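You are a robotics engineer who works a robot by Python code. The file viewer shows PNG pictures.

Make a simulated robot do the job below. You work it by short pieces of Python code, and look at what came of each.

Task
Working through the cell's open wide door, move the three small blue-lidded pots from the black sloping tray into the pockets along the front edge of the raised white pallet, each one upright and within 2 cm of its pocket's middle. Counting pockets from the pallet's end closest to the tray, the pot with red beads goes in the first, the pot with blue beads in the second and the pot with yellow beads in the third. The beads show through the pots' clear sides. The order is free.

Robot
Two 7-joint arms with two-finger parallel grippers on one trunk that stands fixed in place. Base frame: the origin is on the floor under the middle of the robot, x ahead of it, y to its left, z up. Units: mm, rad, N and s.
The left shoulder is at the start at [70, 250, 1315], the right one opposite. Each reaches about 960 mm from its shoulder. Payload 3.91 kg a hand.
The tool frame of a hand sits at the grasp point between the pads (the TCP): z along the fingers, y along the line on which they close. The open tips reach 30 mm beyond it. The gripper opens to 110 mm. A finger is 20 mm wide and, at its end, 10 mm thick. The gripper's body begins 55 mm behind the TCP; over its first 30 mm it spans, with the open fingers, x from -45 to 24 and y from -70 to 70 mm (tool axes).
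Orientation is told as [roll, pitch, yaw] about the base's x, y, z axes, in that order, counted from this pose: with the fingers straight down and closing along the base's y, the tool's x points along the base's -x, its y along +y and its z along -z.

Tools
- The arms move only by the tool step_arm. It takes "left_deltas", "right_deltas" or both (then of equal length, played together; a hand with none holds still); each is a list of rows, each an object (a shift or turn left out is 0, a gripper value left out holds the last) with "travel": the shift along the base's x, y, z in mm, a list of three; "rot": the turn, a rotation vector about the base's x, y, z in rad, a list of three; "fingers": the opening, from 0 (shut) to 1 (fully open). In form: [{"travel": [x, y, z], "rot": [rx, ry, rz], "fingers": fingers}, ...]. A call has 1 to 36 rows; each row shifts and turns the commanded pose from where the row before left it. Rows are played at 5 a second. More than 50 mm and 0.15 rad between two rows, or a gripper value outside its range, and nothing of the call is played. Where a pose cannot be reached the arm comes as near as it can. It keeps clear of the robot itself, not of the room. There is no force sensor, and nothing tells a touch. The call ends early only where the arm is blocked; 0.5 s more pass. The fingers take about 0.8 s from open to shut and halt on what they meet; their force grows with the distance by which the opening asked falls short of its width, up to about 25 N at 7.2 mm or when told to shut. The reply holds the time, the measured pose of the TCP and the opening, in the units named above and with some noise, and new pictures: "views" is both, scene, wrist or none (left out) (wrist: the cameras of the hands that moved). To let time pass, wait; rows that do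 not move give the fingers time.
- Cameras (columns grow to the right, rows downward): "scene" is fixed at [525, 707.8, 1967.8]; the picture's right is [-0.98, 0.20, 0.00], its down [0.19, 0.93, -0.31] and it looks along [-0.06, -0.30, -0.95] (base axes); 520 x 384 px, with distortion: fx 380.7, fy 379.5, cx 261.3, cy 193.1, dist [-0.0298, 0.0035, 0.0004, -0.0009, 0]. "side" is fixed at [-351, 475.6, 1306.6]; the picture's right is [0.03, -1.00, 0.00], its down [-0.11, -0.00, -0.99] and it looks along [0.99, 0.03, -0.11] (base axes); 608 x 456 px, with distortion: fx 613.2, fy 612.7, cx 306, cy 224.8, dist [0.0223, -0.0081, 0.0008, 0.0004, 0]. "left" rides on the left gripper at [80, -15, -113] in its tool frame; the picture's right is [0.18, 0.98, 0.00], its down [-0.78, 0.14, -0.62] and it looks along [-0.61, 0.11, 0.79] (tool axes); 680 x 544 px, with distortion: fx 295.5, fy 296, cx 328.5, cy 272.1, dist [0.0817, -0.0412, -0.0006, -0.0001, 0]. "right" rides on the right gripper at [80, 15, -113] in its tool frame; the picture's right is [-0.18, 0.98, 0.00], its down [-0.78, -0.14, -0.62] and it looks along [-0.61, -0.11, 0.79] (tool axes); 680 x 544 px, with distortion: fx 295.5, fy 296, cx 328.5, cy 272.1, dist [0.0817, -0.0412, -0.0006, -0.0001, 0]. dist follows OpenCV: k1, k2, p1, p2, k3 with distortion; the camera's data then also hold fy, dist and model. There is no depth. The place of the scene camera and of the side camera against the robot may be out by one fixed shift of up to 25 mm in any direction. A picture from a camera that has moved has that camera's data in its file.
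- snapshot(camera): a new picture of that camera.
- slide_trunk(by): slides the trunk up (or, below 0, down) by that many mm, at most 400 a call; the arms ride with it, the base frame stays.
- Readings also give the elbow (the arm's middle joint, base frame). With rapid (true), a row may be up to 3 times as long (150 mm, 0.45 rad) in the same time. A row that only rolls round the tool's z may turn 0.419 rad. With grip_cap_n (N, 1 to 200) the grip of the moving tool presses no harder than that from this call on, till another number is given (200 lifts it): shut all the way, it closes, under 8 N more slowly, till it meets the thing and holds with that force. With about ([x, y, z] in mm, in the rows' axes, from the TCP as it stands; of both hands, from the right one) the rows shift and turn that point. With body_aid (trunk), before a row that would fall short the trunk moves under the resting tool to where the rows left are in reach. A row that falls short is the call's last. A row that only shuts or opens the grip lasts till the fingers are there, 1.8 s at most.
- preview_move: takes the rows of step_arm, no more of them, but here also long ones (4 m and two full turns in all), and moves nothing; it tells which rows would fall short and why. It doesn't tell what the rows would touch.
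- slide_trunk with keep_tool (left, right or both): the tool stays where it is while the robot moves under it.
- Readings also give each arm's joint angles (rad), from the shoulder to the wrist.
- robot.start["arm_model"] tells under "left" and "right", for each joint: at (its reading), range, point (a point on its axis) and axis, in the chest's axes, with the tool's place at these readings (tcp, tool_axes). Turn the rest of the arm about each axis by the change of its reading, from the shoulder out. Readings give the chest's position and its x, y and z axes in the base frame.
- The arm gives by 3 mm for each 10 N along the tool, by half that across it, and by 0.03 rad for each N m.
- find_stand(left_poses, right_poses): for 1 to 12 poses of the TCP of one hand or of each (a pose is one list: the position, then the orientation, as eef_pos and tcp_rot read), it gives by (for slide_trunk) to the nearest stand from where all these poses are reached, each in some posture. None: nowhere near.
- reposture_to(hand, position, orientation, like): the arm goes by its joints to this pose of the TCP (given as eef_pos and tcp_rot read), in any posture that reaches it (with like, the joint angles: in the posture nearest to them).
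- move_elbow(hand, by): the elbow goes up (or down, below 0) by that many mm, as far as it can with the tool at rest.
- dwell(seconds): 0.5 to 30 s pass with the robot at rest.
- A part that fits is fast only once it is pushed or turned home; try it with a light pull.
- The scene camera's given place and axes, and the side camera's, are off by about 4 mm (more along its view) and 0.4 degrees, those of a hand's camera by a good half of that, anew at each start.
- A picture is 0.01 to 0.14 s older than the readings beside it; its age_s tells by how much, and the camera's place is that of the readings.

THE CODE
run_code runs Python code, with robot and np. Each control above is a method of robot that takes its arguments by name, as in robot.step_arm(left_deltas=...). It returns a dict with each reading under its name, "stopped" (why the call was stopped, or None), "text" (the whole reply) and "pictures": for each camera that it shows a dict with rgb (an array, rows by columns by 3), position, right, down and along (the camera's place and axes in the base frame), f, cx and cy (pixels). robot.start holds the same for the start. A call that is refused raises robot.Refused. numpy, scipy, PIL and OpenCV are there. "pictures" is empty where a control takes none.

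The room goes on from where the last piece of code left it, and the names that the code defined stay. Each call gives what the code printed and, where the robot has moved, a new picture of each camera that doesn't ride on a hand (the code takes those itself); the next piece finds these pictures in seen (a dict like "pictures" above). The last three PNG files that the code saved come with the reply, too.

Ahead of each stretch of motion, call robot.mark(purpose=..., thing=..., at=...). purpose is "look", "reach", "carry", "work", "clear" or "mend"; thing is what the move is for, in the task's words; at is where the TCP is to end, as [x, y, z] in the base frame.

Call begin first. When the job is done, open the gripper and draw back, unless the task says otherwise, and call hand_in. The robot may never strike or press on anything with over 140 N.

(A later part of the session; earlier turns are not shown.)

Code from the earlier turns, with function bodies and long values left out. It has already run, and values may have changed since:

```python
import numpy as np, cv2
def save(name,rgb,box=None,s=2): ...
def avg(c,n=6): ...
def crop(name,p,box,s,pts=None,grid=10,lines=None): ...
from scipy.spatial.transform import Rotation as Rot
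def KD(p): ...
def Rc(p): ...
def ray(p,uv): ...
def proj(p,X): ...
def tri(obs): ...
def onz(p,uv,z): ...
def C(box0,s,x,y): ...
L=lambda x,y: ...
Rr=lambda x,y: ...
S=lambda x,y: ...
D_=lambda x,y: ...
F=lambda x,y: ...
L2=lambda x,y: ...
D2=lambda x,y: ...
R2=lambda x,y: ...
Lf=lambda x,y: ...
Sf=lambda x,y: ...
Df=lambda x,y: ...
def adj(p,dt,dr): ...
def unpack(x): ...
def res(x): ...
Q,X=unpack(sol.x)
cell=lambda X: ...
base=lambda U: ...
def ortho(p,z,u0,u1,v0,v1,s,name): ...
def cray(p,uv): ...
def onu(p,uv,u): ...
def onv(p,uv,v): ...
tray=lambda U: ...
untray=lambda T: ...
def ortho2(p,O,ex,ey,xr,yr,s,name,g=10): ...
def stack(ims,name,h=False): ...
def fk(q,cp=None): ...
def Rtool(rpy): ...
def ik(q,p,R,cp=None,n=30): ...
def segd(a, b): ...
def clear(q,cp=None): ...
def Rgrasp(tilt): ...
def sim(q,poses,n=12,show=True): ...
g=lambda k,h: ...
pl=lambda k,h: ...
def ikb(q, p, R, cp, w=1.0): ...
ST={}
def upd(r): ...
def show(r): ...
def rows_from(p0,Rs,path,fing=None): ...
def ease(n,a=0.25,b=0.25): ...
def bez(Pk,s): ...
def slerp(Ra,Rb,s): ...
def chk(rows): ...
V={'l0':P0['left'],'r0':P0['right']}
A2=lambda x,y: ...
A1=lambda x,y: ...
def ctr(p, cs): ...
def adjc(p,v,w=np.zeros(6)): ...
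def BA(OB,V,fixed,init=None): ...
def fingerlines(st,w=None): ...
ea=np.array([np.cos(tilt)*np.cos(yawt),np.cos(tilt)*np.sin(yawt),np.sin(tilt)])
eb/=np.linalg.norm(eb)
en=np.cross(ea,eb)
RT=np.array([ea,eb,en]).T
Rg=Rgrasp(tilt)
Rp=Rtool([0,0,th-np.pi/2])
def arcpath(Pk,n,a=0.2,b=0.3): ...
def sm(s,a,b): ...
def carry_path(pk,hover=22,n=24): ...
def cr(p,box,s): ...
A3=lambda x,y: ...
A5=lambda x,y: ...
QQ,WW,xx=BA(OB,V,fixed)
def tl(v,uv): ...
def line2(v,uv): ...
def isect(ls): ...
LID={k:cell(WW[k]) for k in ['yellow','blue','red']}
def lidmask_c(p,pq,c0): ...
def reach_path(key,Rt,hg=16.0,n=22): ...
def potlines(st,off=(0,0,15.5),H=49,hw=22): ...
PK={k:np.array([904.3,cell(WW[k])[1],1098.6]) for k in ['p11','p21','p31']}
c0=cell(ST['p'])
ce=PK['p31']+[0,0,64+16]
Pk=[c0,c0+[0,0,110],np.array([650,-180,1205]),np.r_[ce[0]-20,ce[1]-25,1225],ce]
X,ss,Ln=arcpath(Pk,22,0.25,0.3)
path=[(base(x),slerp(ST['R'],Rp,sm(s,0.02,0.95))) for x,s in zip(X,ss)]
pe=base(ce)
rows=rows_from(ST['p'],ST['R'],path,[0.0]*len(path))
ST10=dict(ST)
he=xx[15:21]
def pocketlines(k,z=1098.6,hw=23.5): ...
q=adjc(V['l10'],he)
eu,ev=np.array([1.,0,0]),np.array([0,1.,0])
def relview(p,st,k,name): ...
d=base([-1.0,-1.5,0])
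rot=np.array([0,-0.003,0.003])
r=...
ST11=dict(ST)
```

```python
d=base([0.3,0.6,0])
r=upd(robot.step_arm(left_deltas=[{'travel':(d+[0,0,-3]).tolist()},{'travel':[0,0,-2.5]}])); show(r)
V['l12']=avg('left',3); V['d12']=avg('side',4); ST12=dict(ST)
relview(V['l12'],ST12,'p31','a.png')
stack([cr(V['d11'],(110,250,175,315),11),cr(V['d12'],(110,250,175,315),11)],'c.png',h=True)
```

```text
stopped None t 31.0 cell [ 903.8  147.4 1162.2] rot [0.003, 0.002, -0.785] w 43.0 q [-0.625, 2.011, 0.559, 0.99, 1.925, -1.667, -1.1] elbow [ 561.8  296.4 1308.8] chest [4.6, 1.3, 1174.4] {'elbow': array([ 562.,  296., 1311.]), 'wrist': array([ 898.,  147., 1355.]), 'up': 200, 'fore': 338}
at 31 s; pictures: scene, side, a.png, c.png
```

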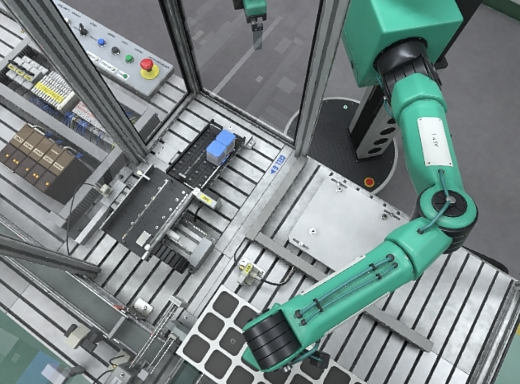

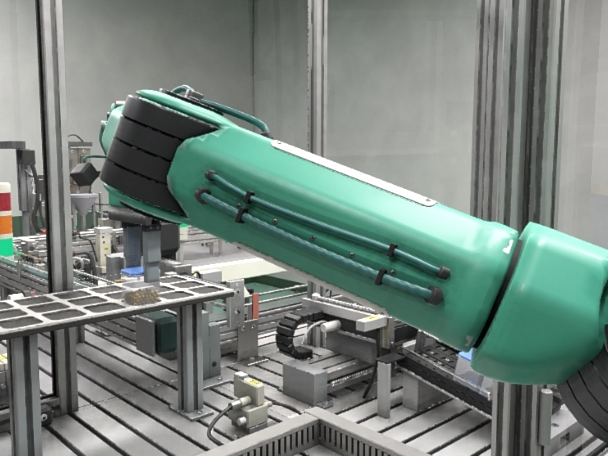

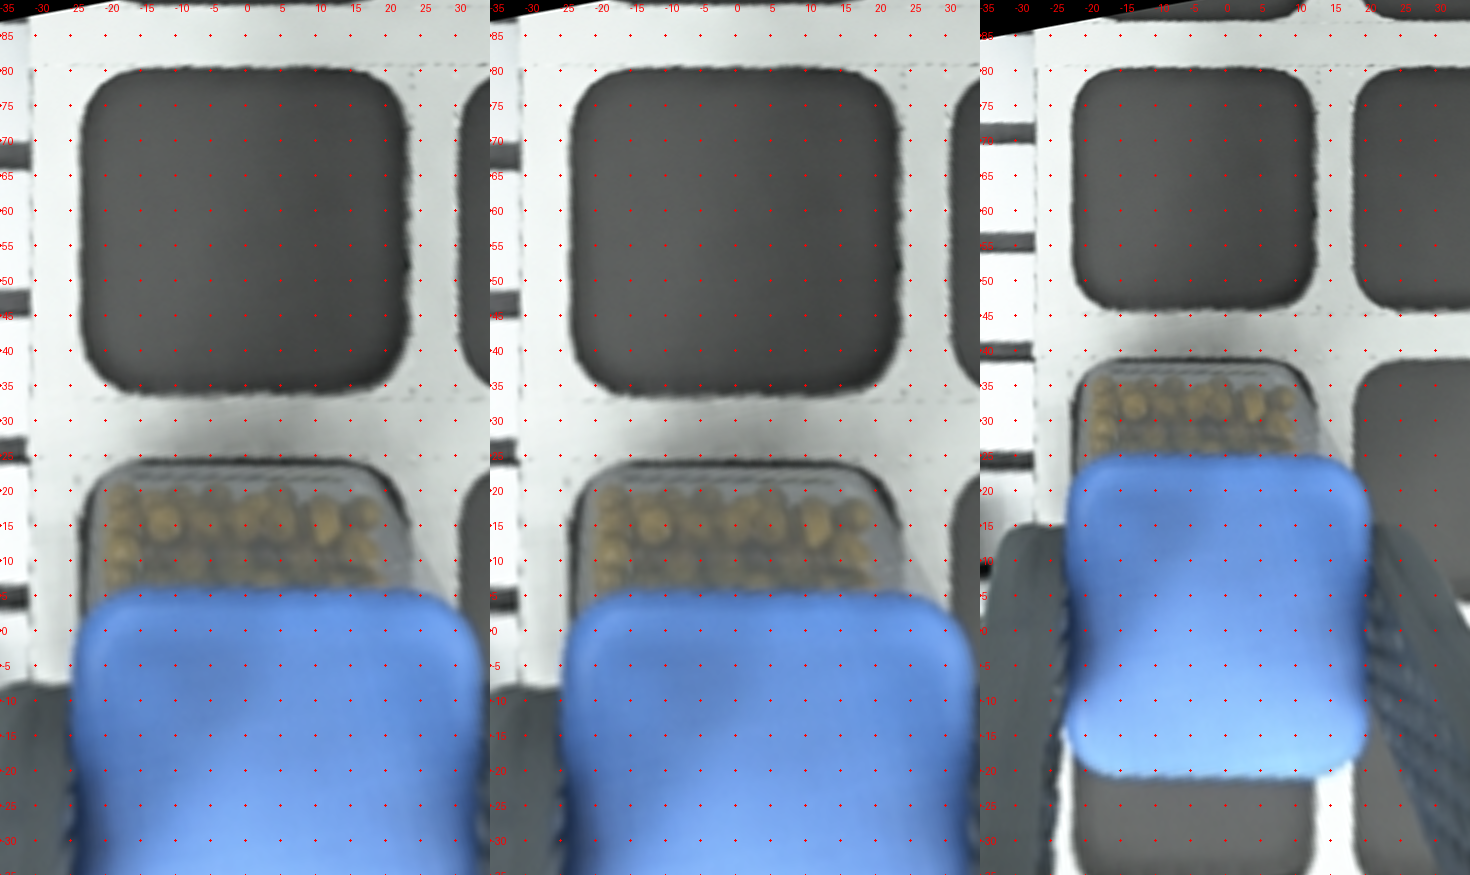

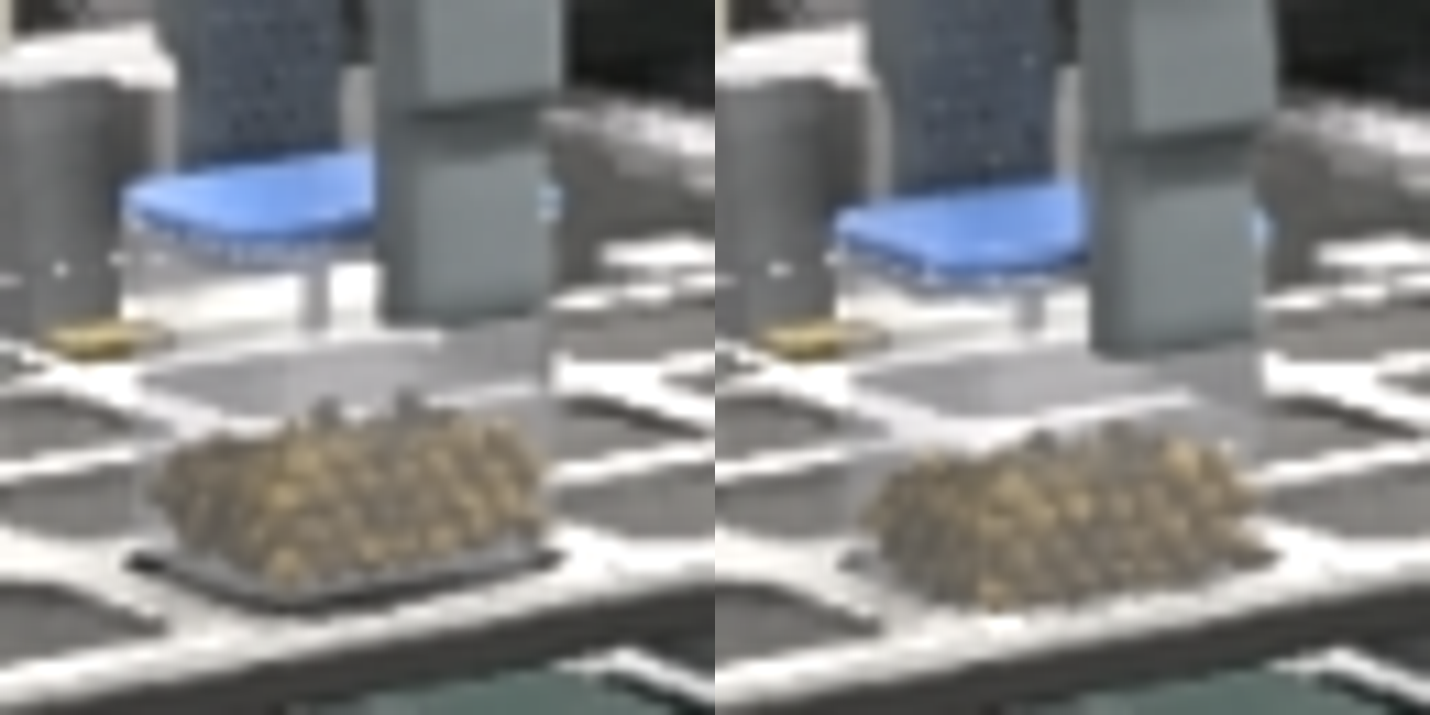

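```python
robot.mark(purpose='clear',thing='pot with yellow beads',at=(ST['p']+[0,0,35]).tolist())
r=upd(robot.step_arm(left_deltas=[{'fingers':0.62},{'travel':[0,0,8]},{'travel':[0,0,15]},{'travel':[0,0,12]}])); show(r)
V['l13']=avg('left',3); V['d13']=avg('side',4); V['r13']=avg('right',3); V['s13']=avg('scene',3); ST13=dict(ST)
relview(V['l13'],ST13,'p31','a.png')
stack([cr(V['d12'],(110,250,175,315),11),cr(V['d13'],(110,250,175,315),11)],'c.png',h=True)
stack([cr(V['r5'],(440,110,640,310),4),cr(V['r13'],(440,110,640,310),4)],'b.png',h=True)
```

```text
stopped None t 32.5 cell [ 902.4  147.3 1195.3] rot [0.001, 0.0, -0.785] w 68.2 q [-0.607, 2.051, 0.567, 0.934, 1.939, -1.721, -1.124] elbow [ 563.1  289.9 1321.6] chest [4.3, 1.9, 1173.9] {'elbow': array([ 561.,  287., 1324.]), 'wrist': array([ 898.,  147., 1388.]), 'up': 199, 'fore': 330}
at 32 s; pictures: scene, side, a.png, c.png, b.png
```

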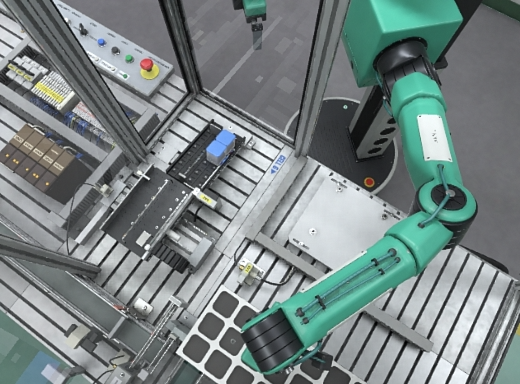

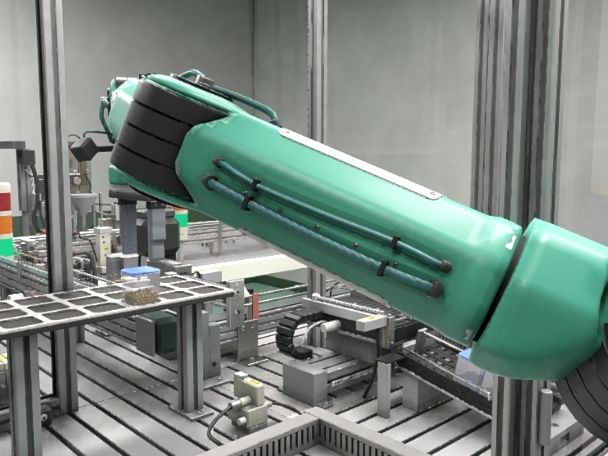

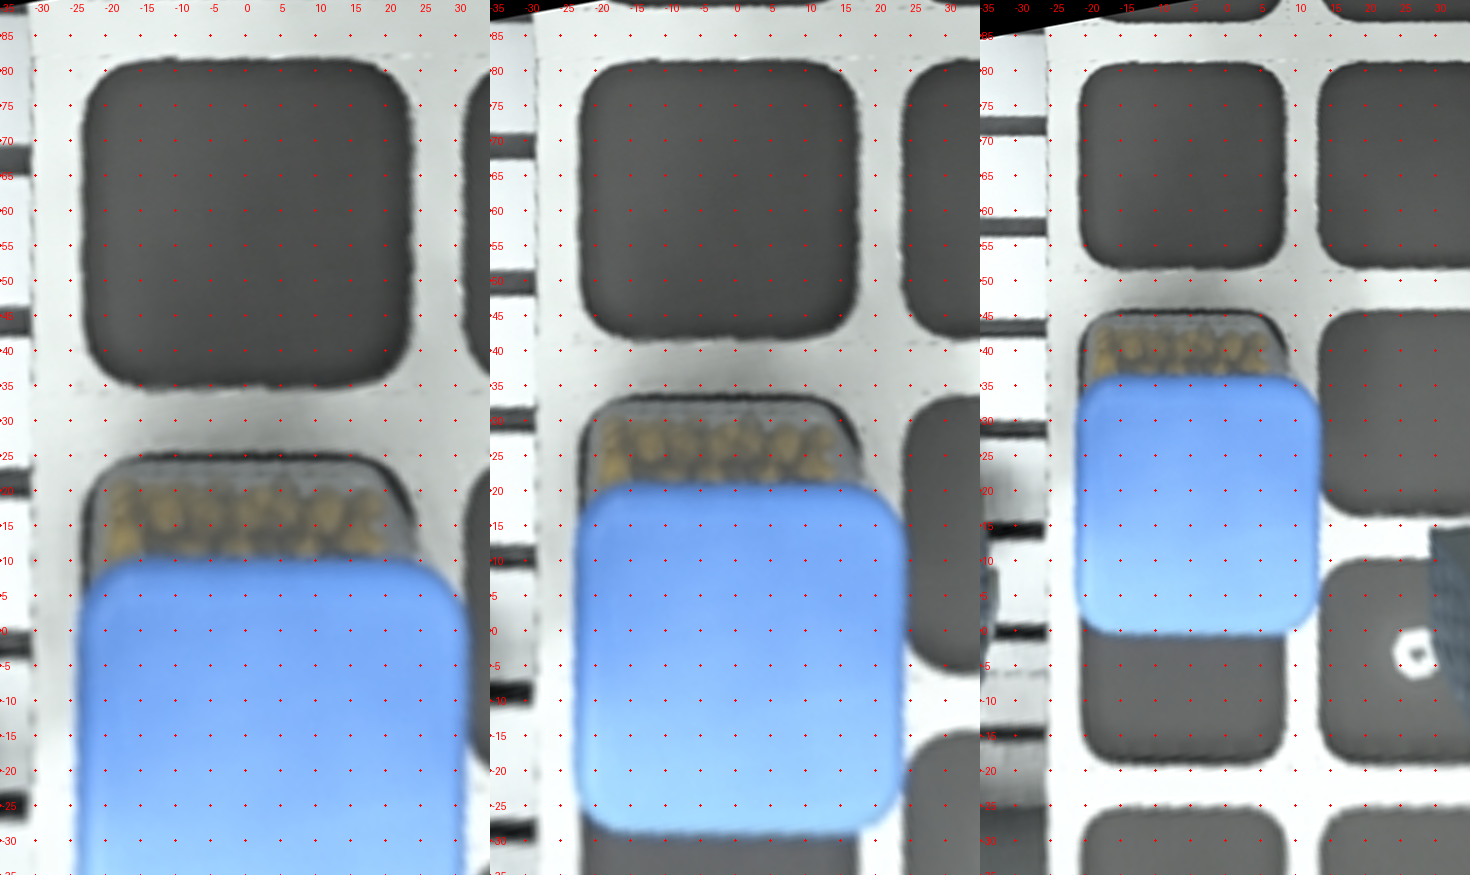

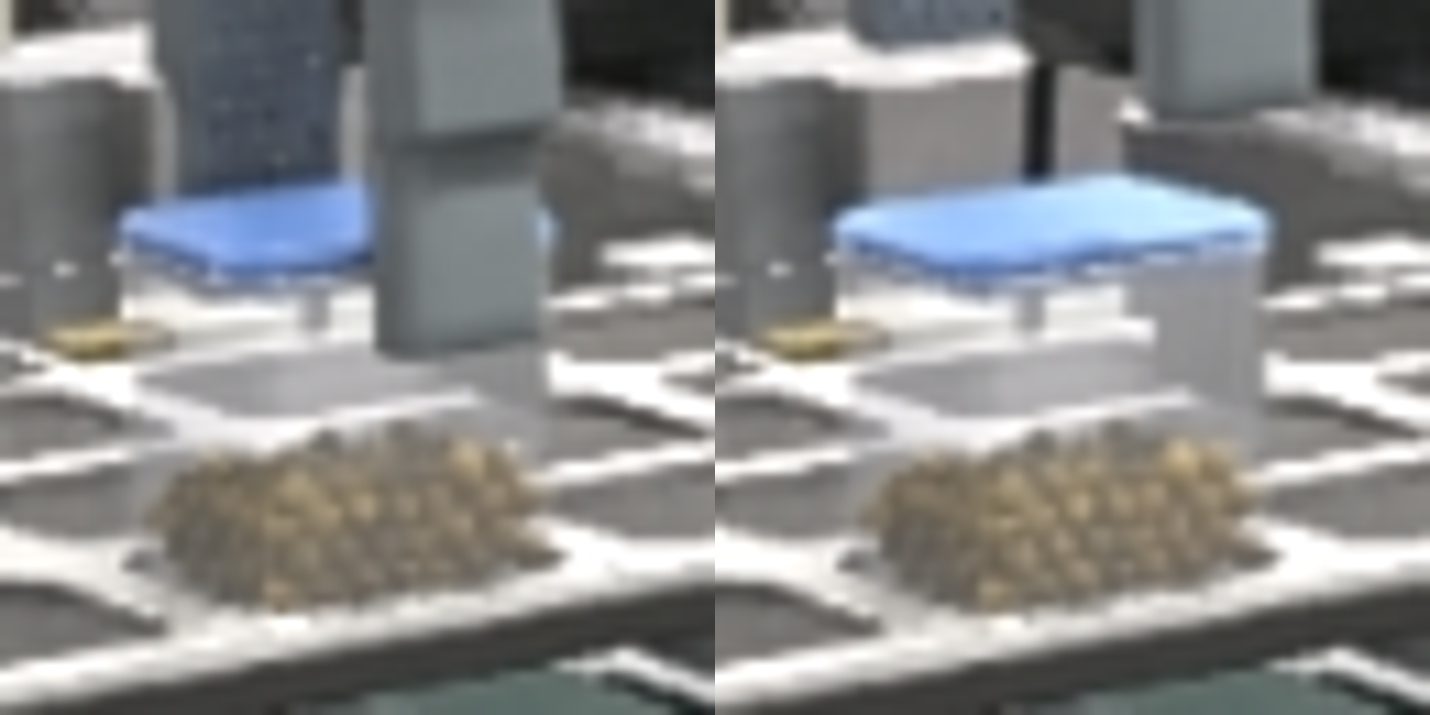

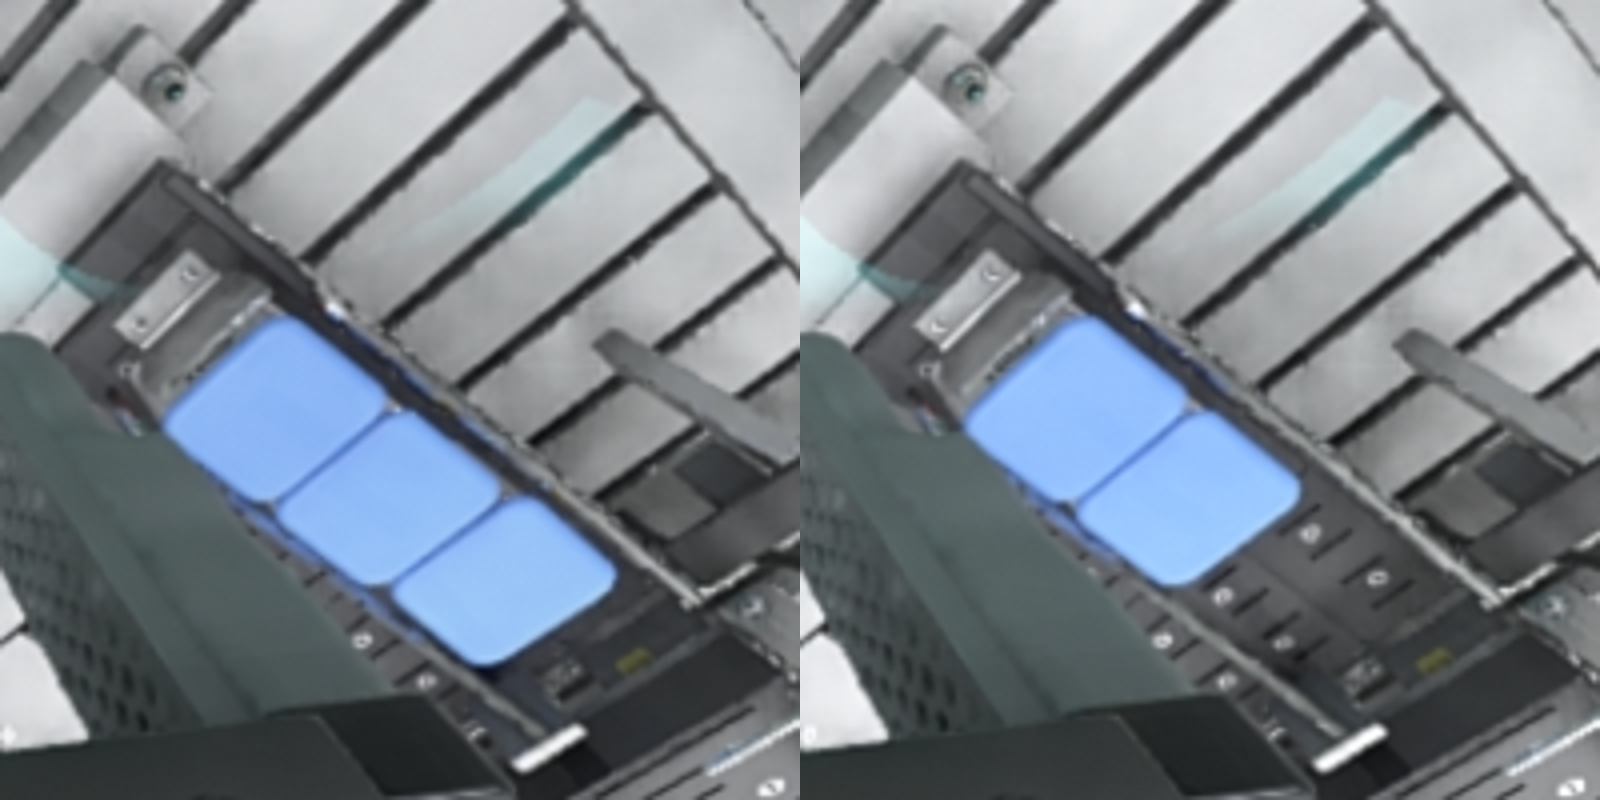

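```python
def reach_path(key,Rt,hg=16.0,n=22):
    c0=cell(ST['p']); ce=LID[key]+en*hg
    Pk=[c0,c0+[-10,-15,25],np.array([700,-110,1180]),ce+[0,0,150],ce+[0,0,130],ce]
    X,ss,Ln=arcpath(Pk,n,0.2,0.35)
    return [(base(x),slerp(ST['R'],Rt,sm(s,0.02,0.84))) for x,s in zip(X,ss)],base(ce),ss
path,tgt,ss=reach_path('blue',Rg,n=23)
rows=rows_from(ST['p'],ST['R'],path); print(chk(rows)); pv=robot.preview_move(left_deltas=rows)['text']; print(pv)
q=ST['q']
for p,R in path[2::2]:
    q,e=ikb(q,p,R,ST['cp'],0.1); print(cell(p+R@[0,0,30]),round(e,1),clear(q,ST['cp']))
assert 'every row' in pv
robot.mark(purpose='reach',thing='pot with blue beads',at=tgt.tolist())
r=upd(robot.step_arm(left_deltas=rows)); show(r)
print('tcp-lid tray axes',(cell(ST['p'])-LID['blue'])@RT,Rot.from_matrix(ST['R']@Rg.T).as_rotvec()*1000)
V['l14']=avg('left',3); V['d14']=avg('side',3); V['s14']=avg('scene',3); V['r14']=avg('right',3); ST14=dict(ST)
stack([cr(V['l6'],(220,130,440,310),3.3),cr(V['l14'],(220,130,440,310),3.3)],'a.png',h=True)
crop('b.png',V['d14'],(420,300,520,420),8,lines=[proj(QQ['side'],l) for l in fingerlines(ST14)])
ortho(Q['scene'],ST['p'][2]+186,380,700,-400,50,3,'c.png')
```

```text
(23, np.float64(34.4), np.float64(0.135))
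every row is in reach
[ 876.5  113.9 1172.4] 0.0 {'elbow': array([ 557.,  291., 1329.]), 'wrist': array([ 875.,  112., 1392.]), 'up': 201, 'fore': 329}
[ 836.8   64.7 1170.9] 0.0 {'elbow': array([ 552.,  297., 1334.]), 'wrist': array([ 831.,   60., 1391.]), 'up': 202, 'fore': 316}
[ 793.9   12.4 1166.5] 0.0 {'elbow': array([ 551.,  291., 1342.]), 'wrist': array([ 781.,    4., 1386.]), 'up': 201, 'fore': 285}
[ 750.9  -39.6 1160.6] 0.0 {'elbow': array([ 552.,  274., 1354.]), 'wrist': array([ 729.,  -50., 1379.]), 'up': 197, 'fore': 245}
[ 707.5  -91.4 1153. ] 0.0 {'elbow': array([ 554.,  248., 1369.]), 'wrist': array([ 677., -101., 1371.]), 'up': 191, 'fore': 203}
[ 663.6 -142.7 1142.5] 0.0 {'elbow': array([ 557.,  213., 1383.]), 'wrist': array([ 625., -150., 1359.]), 'up': 180, 'fore': 165}
[ 620.1 -192.2 1124.1] 0.0 {'elbow': array([ 560.,  171., 1390.]), 'wrist': array([ 576., -196., 1340.]), 'up': 163, 'fore': 136}
[ 588.8 -226.4 1082.9] 0.0 {'elbow': array([ 569.,  132., 1381.]), 'wrist': array([ 542., -228., 1298.]), 'up': 146, 'fore': 121}
[ 582.7 -232.7 1037.4] 0.0 {'elbow': array([ 579.,  117., 1363.]), 'wrist': array([ 536., -234., 1252.]), 'up': 137, 'fore': 123}
[ 582.3 -233.2 1007.9] 0.0 {'elbow': array([ 585.,  110., 1351.]), 'wrist': array([ 535., -235., 1223.]), 'up': 133, 'fore': 123}
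[ 582.3 -233.2  995.4] 0.0 {'elbow': array([ 587.,  107., 1345.]), 'wrist': array([ 535., -235., 1210.]), 'up': 131, 'fore': 123}
stopped None t 37.3 cell [ 578.6 -234.2 1023.1] rot [0.002, 0.211, -2.329] w 68.2 q [-0.904, 2.496, 0.798, 1.922, 1.761, -1.173, -1.264] elbow [ 578.   103.1 1364.9] chest [4.2, 0.5, 1174.2] {'elbow': array([ 575.,  101., 1366.]), 'wrist': array([ 532., -233., 1213.]), 'up': 127, 'fore': 120}
tcp-lid tray axes [ 2.3 -0.9 13.9] [-4.   1.1 -0.5]
at 37 s; pictures: scene, side, a.png, b.png, c.png
```

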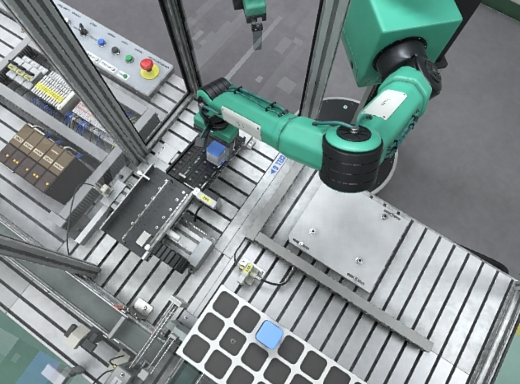

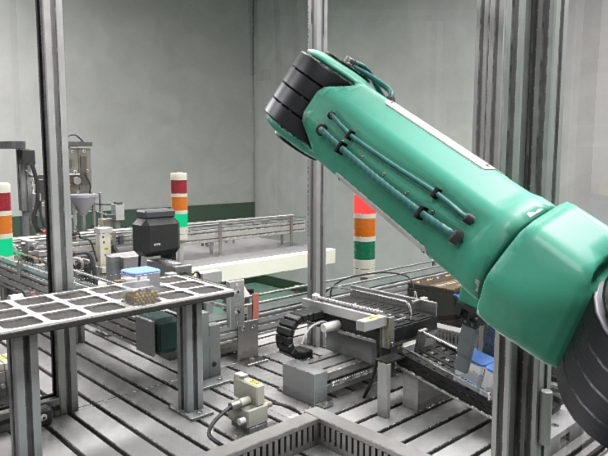

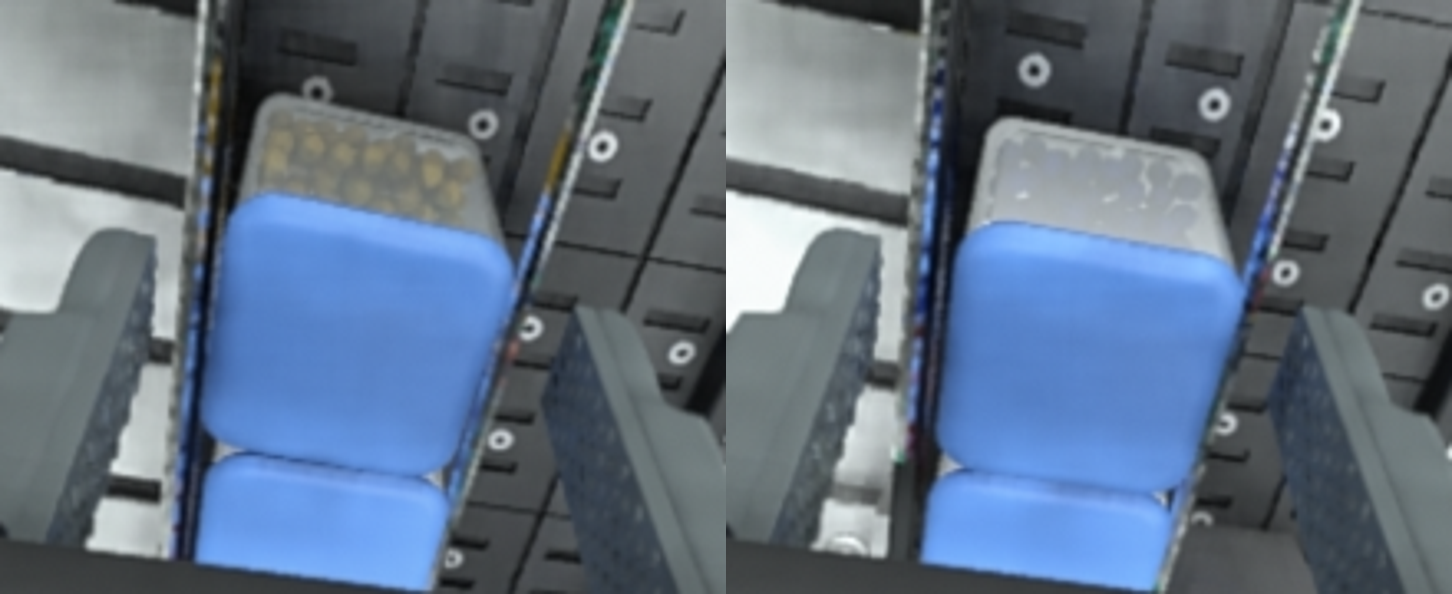

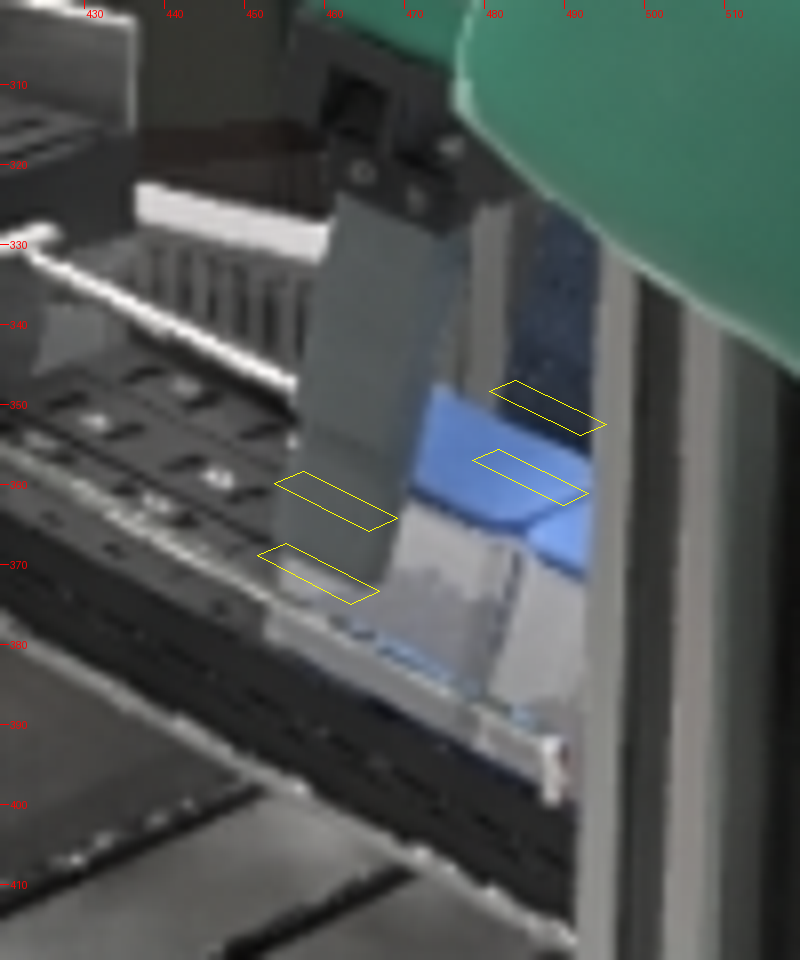

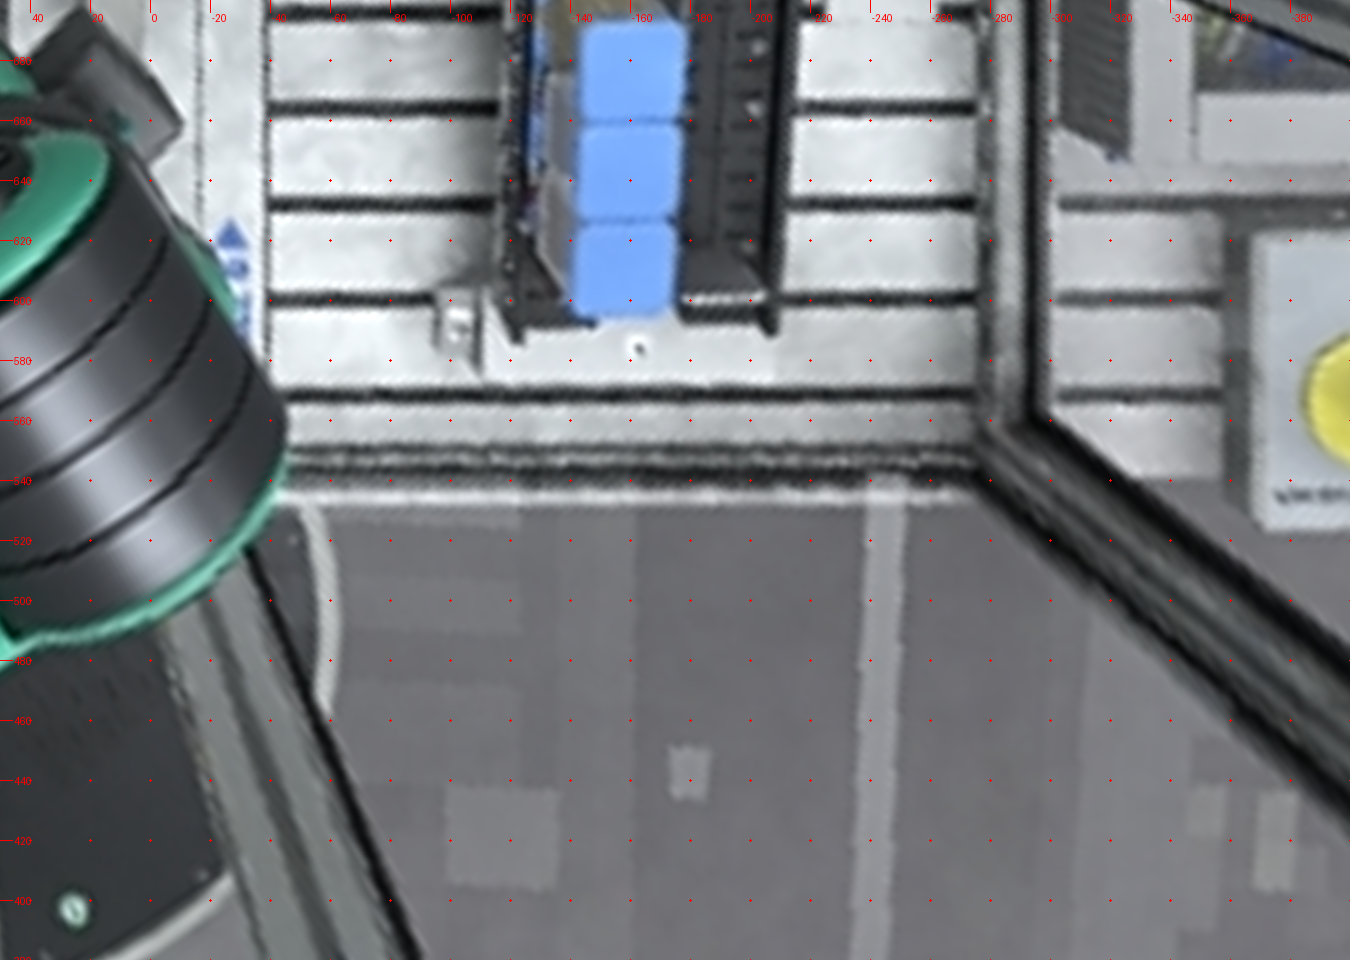

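```python
d=base(1.6*en-2.3*ea+0.5*eb)
r=upd(robot.step_arm(left_deltas=[{'travel':d.tolist()},{'fingers':0.0}])); show(r)
V['l15']=avg('left',2); ST15=dict(ST)
print('tcp-lid tray axes',(cell(ST['p'])-LID['blue'])@RT)
if 41<ST['w']<45:
    robot.mark(purpose='carry',thing='pot with blue beads',at=base(PK['p21']+[0,0,63]).tolist())
    r=upd(robot.step_arm(left_deltas=[{'travel':(base(en*0.6+np.array([0,0,0.4]))*z if i<2 else np.array([0,0,z])).tolist(),'fingers':0.0} for i,z in enumerate((4,9,15,17,12))])); show(r)
    V['l16']=avg('left',2); V['d16']=avg('side',2); ST16=dict(ST)
    stack([cr(V['l15'],(240,140,420,310),4),cr(V['l16'],(240,140,420,310),4)],'a.png',h=True)
    crop('b.png',V['d16'],(430,290,520,400),9)
ortho(dict(QQ['scene'],rgb=V['s14']['rgb']),1212,380,700,-400,50,3,'c.png')
```

```text
stopped None t 39.1 cell [ 574.8 -232.9 1025. ] rot [-0.004, 0.216, -2.327] w 42.8 q [-0.901, 2.499, 0.796, 1.927, 1.761, -1.176, -1.255] elbow [ 578.5  101.4 1368. ] chest [3.8, 0.2, 1174.2] {'elbow': array([ 574.,  100., 1368.]), 'wrist': array([ 529., -233., 1213.]), 'up': 127, 'fore': 117}
tcp-lid tray axes [-1.   0.5 16.5]
stopped None t 40.6 cell [ 573.  -232.4 1081.6] rot [-0.004, 0.215, -2.327] w 42.8 q [-0.815, 2.491, 0.834, 1.904, 1.854, -1.262, -1.316] elbow [ 565.3  117.6 1389.5] chest [4.0, 0.5, 1174.2] {'elbow': array([ 563.,  115., 1389.]), 'wrist': array([ 528., -233., 1269.]), 'up': 136, 'fore': 111}
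at 41 s; pictures: scene, side, a.png, b.png, c.png
```

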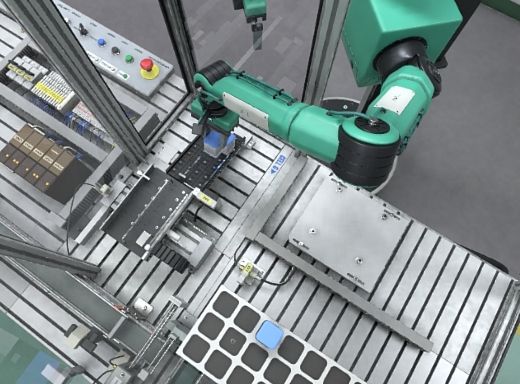

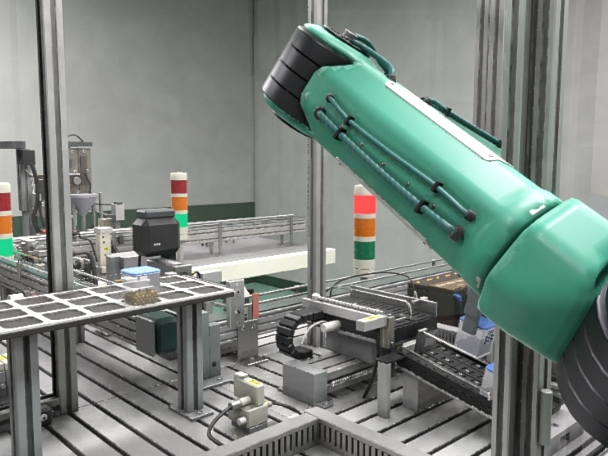

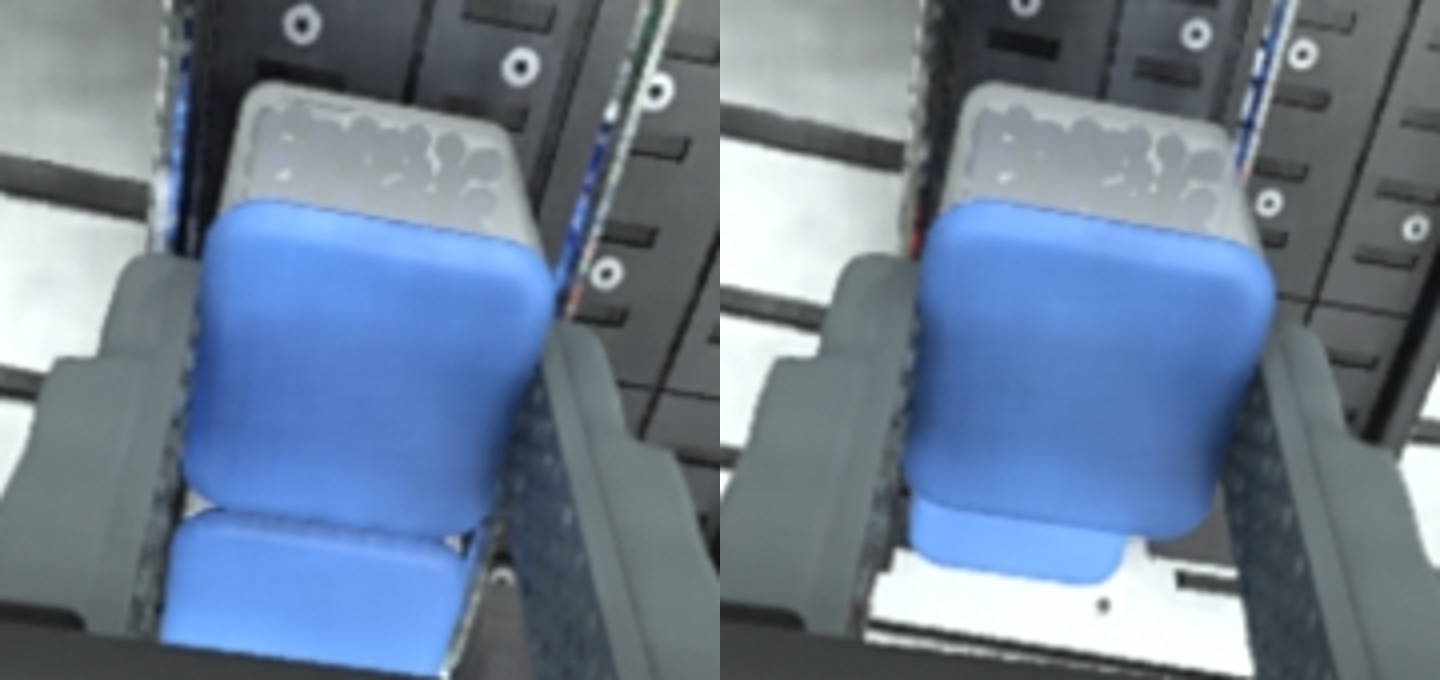

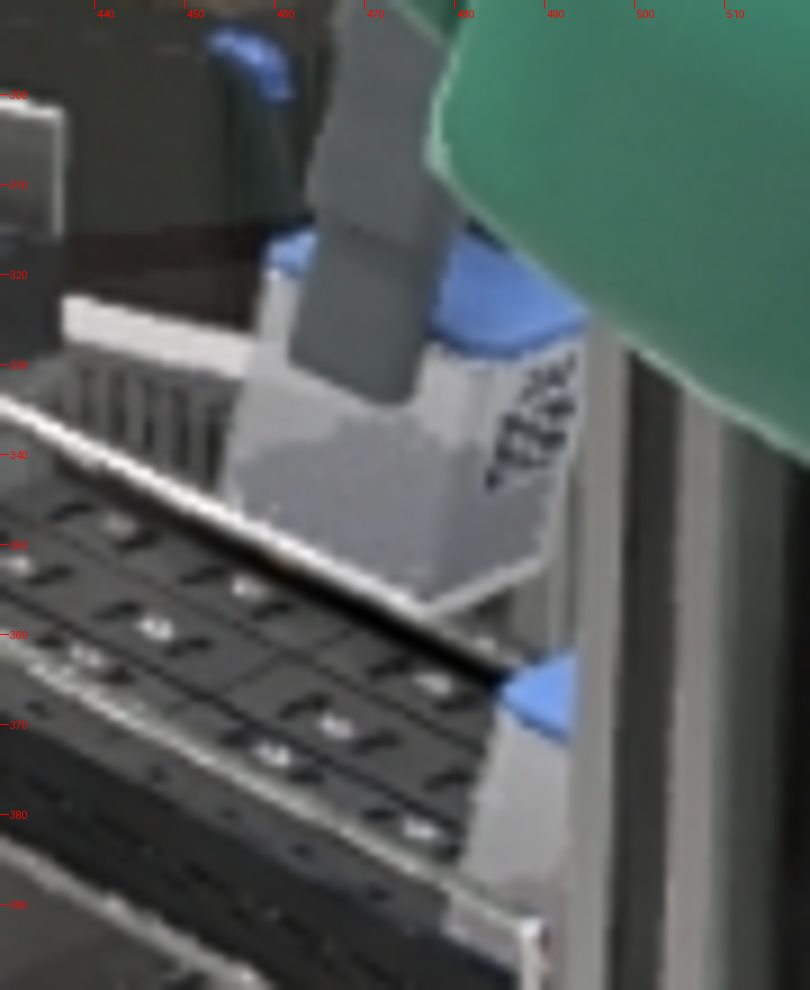

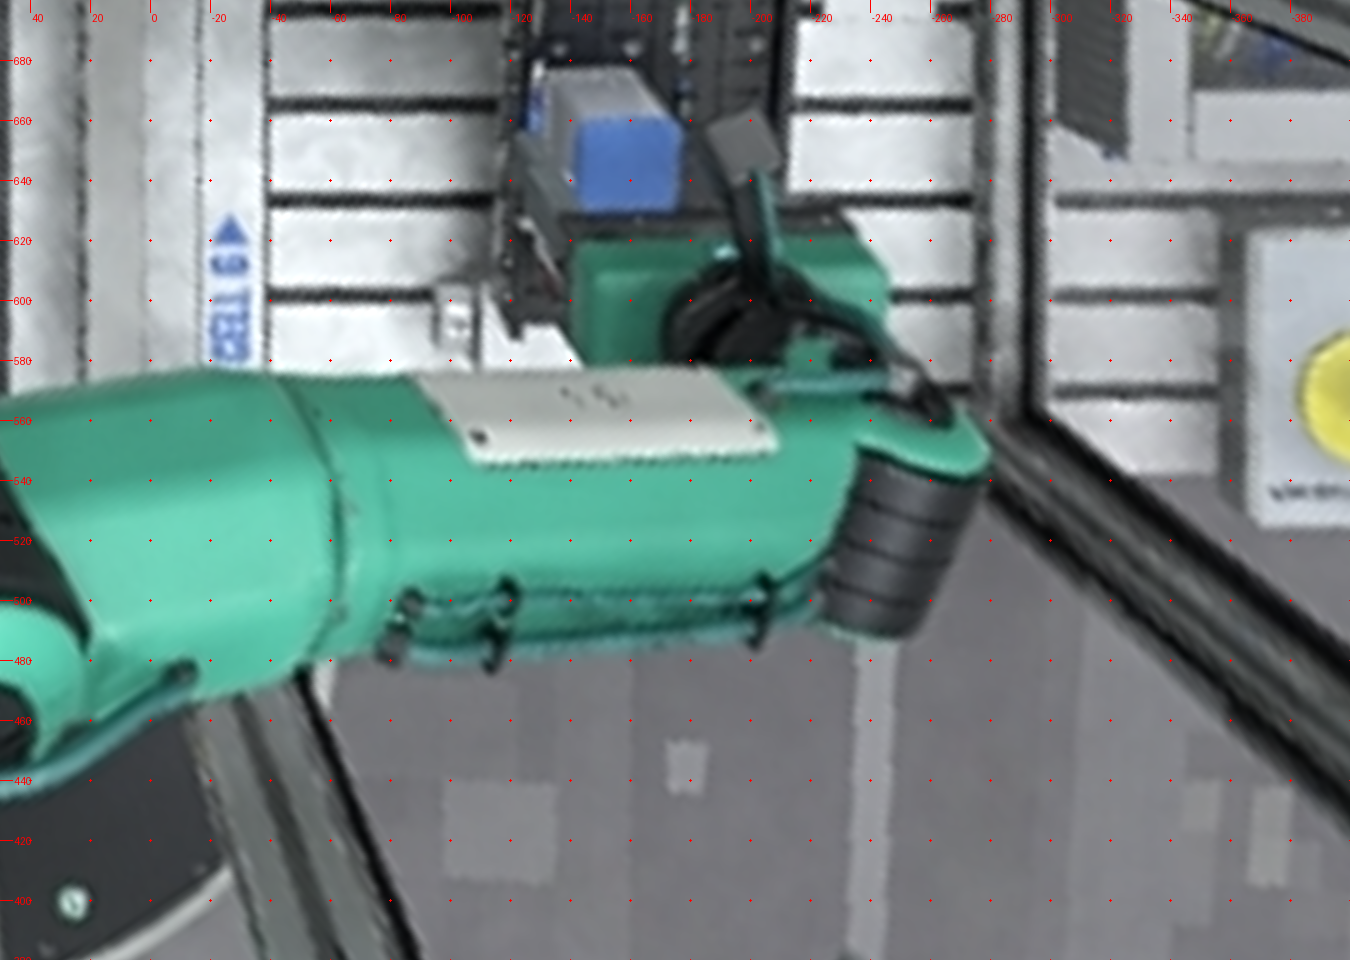

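```python
def carry(pk,hover=8,n=22,bias=(0,0)):
    c0=cell(ST['p']); ce=PK[pk]+[bias[0],bias[1],64.5+hover]
    Pk=[c0,c0+[5,0,120],np.array([640,-170,1205]),np.r_[ce[0]-15,ce[1]-20,1235],ce]
    X,ss,Ln=arcpath(Pk,n,0.25,0.35)
    path=[(base(x),slerp(ST['R'],Rp,sm(s,0.02,0.93))) for x,s in zip(X,ss)]
    return path,base(ce)
path,pe=carry('p21',n=23,bias=(-1.5,-1.0))
print(np.array([cell(p+R@[0,0,65]) for p,R in path[::2]]))
rows=rows_from(ST['p'],ST['R'],path,[0.0]*len(path)); print(chk(rows))
assert 'every row' in robot.preview_move(left_deltas=rows)['text']
r=upd(robot.step_arm(left_deltas=rows)); show(r)
print('err',cell(ST['p']-pe),Rot.from_matrix(ST['R']@Rp.T).as_rotvec()*1000)
V['l17']=avg('left',3); V['d17']=avg('side',4); ST17=dict(ST)
relview(V['l17'],ST17,'p21','a.png')
crop('b.png',V['d17'],(110,240,230,320),11)
crop('c.png',V['r14'],(340,0,680,300),4,grid=50)
```

```text
[[ 587.1 -231.7 1023.3]
 [ 590.1 -229.3 1049.8]
 [ 607.3 -212.3 1090.9]
 [ 645.2 -173.3 1119.8]
 [ 686.7 -130.1 1133.5]
 [ 728.8  -86.5 1140.5]
 [ 771.1  -43.1 1143.3]
 [ 813.8   -0.  1142.4]
 [ 853.5   39.8 1137.1]
 [ 882.1   68.6 1127.7]
 [ 898.5   85.7 1115.2]
 [ 902.8   90.8 1106.1]]
(23, np.float64(31.4), np.float64(0.125))
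stopped None t 46.4 cell [ 902.    90.2 1170.4] rot [0.003, 0.003, -0.796] w 42.8 q [-0.691, 2.107, 0.574, 0.981, 2.004, -1.639, -1.047] elbow [ 570.1  263.1 1331.6] chest [4.7, 1.3, 1174.1] {'elbow': array([ 570.,  261., 1328.]), 'wrist': array([ 897.,   90., 1364.]), 'up': 192, 'fore': 310}
err [-0.8 -0.6 -0.7] [ 4.2 -0.  -8.2]
at 46 s; pictures: scene, side, a.png, b.png, c.png
```

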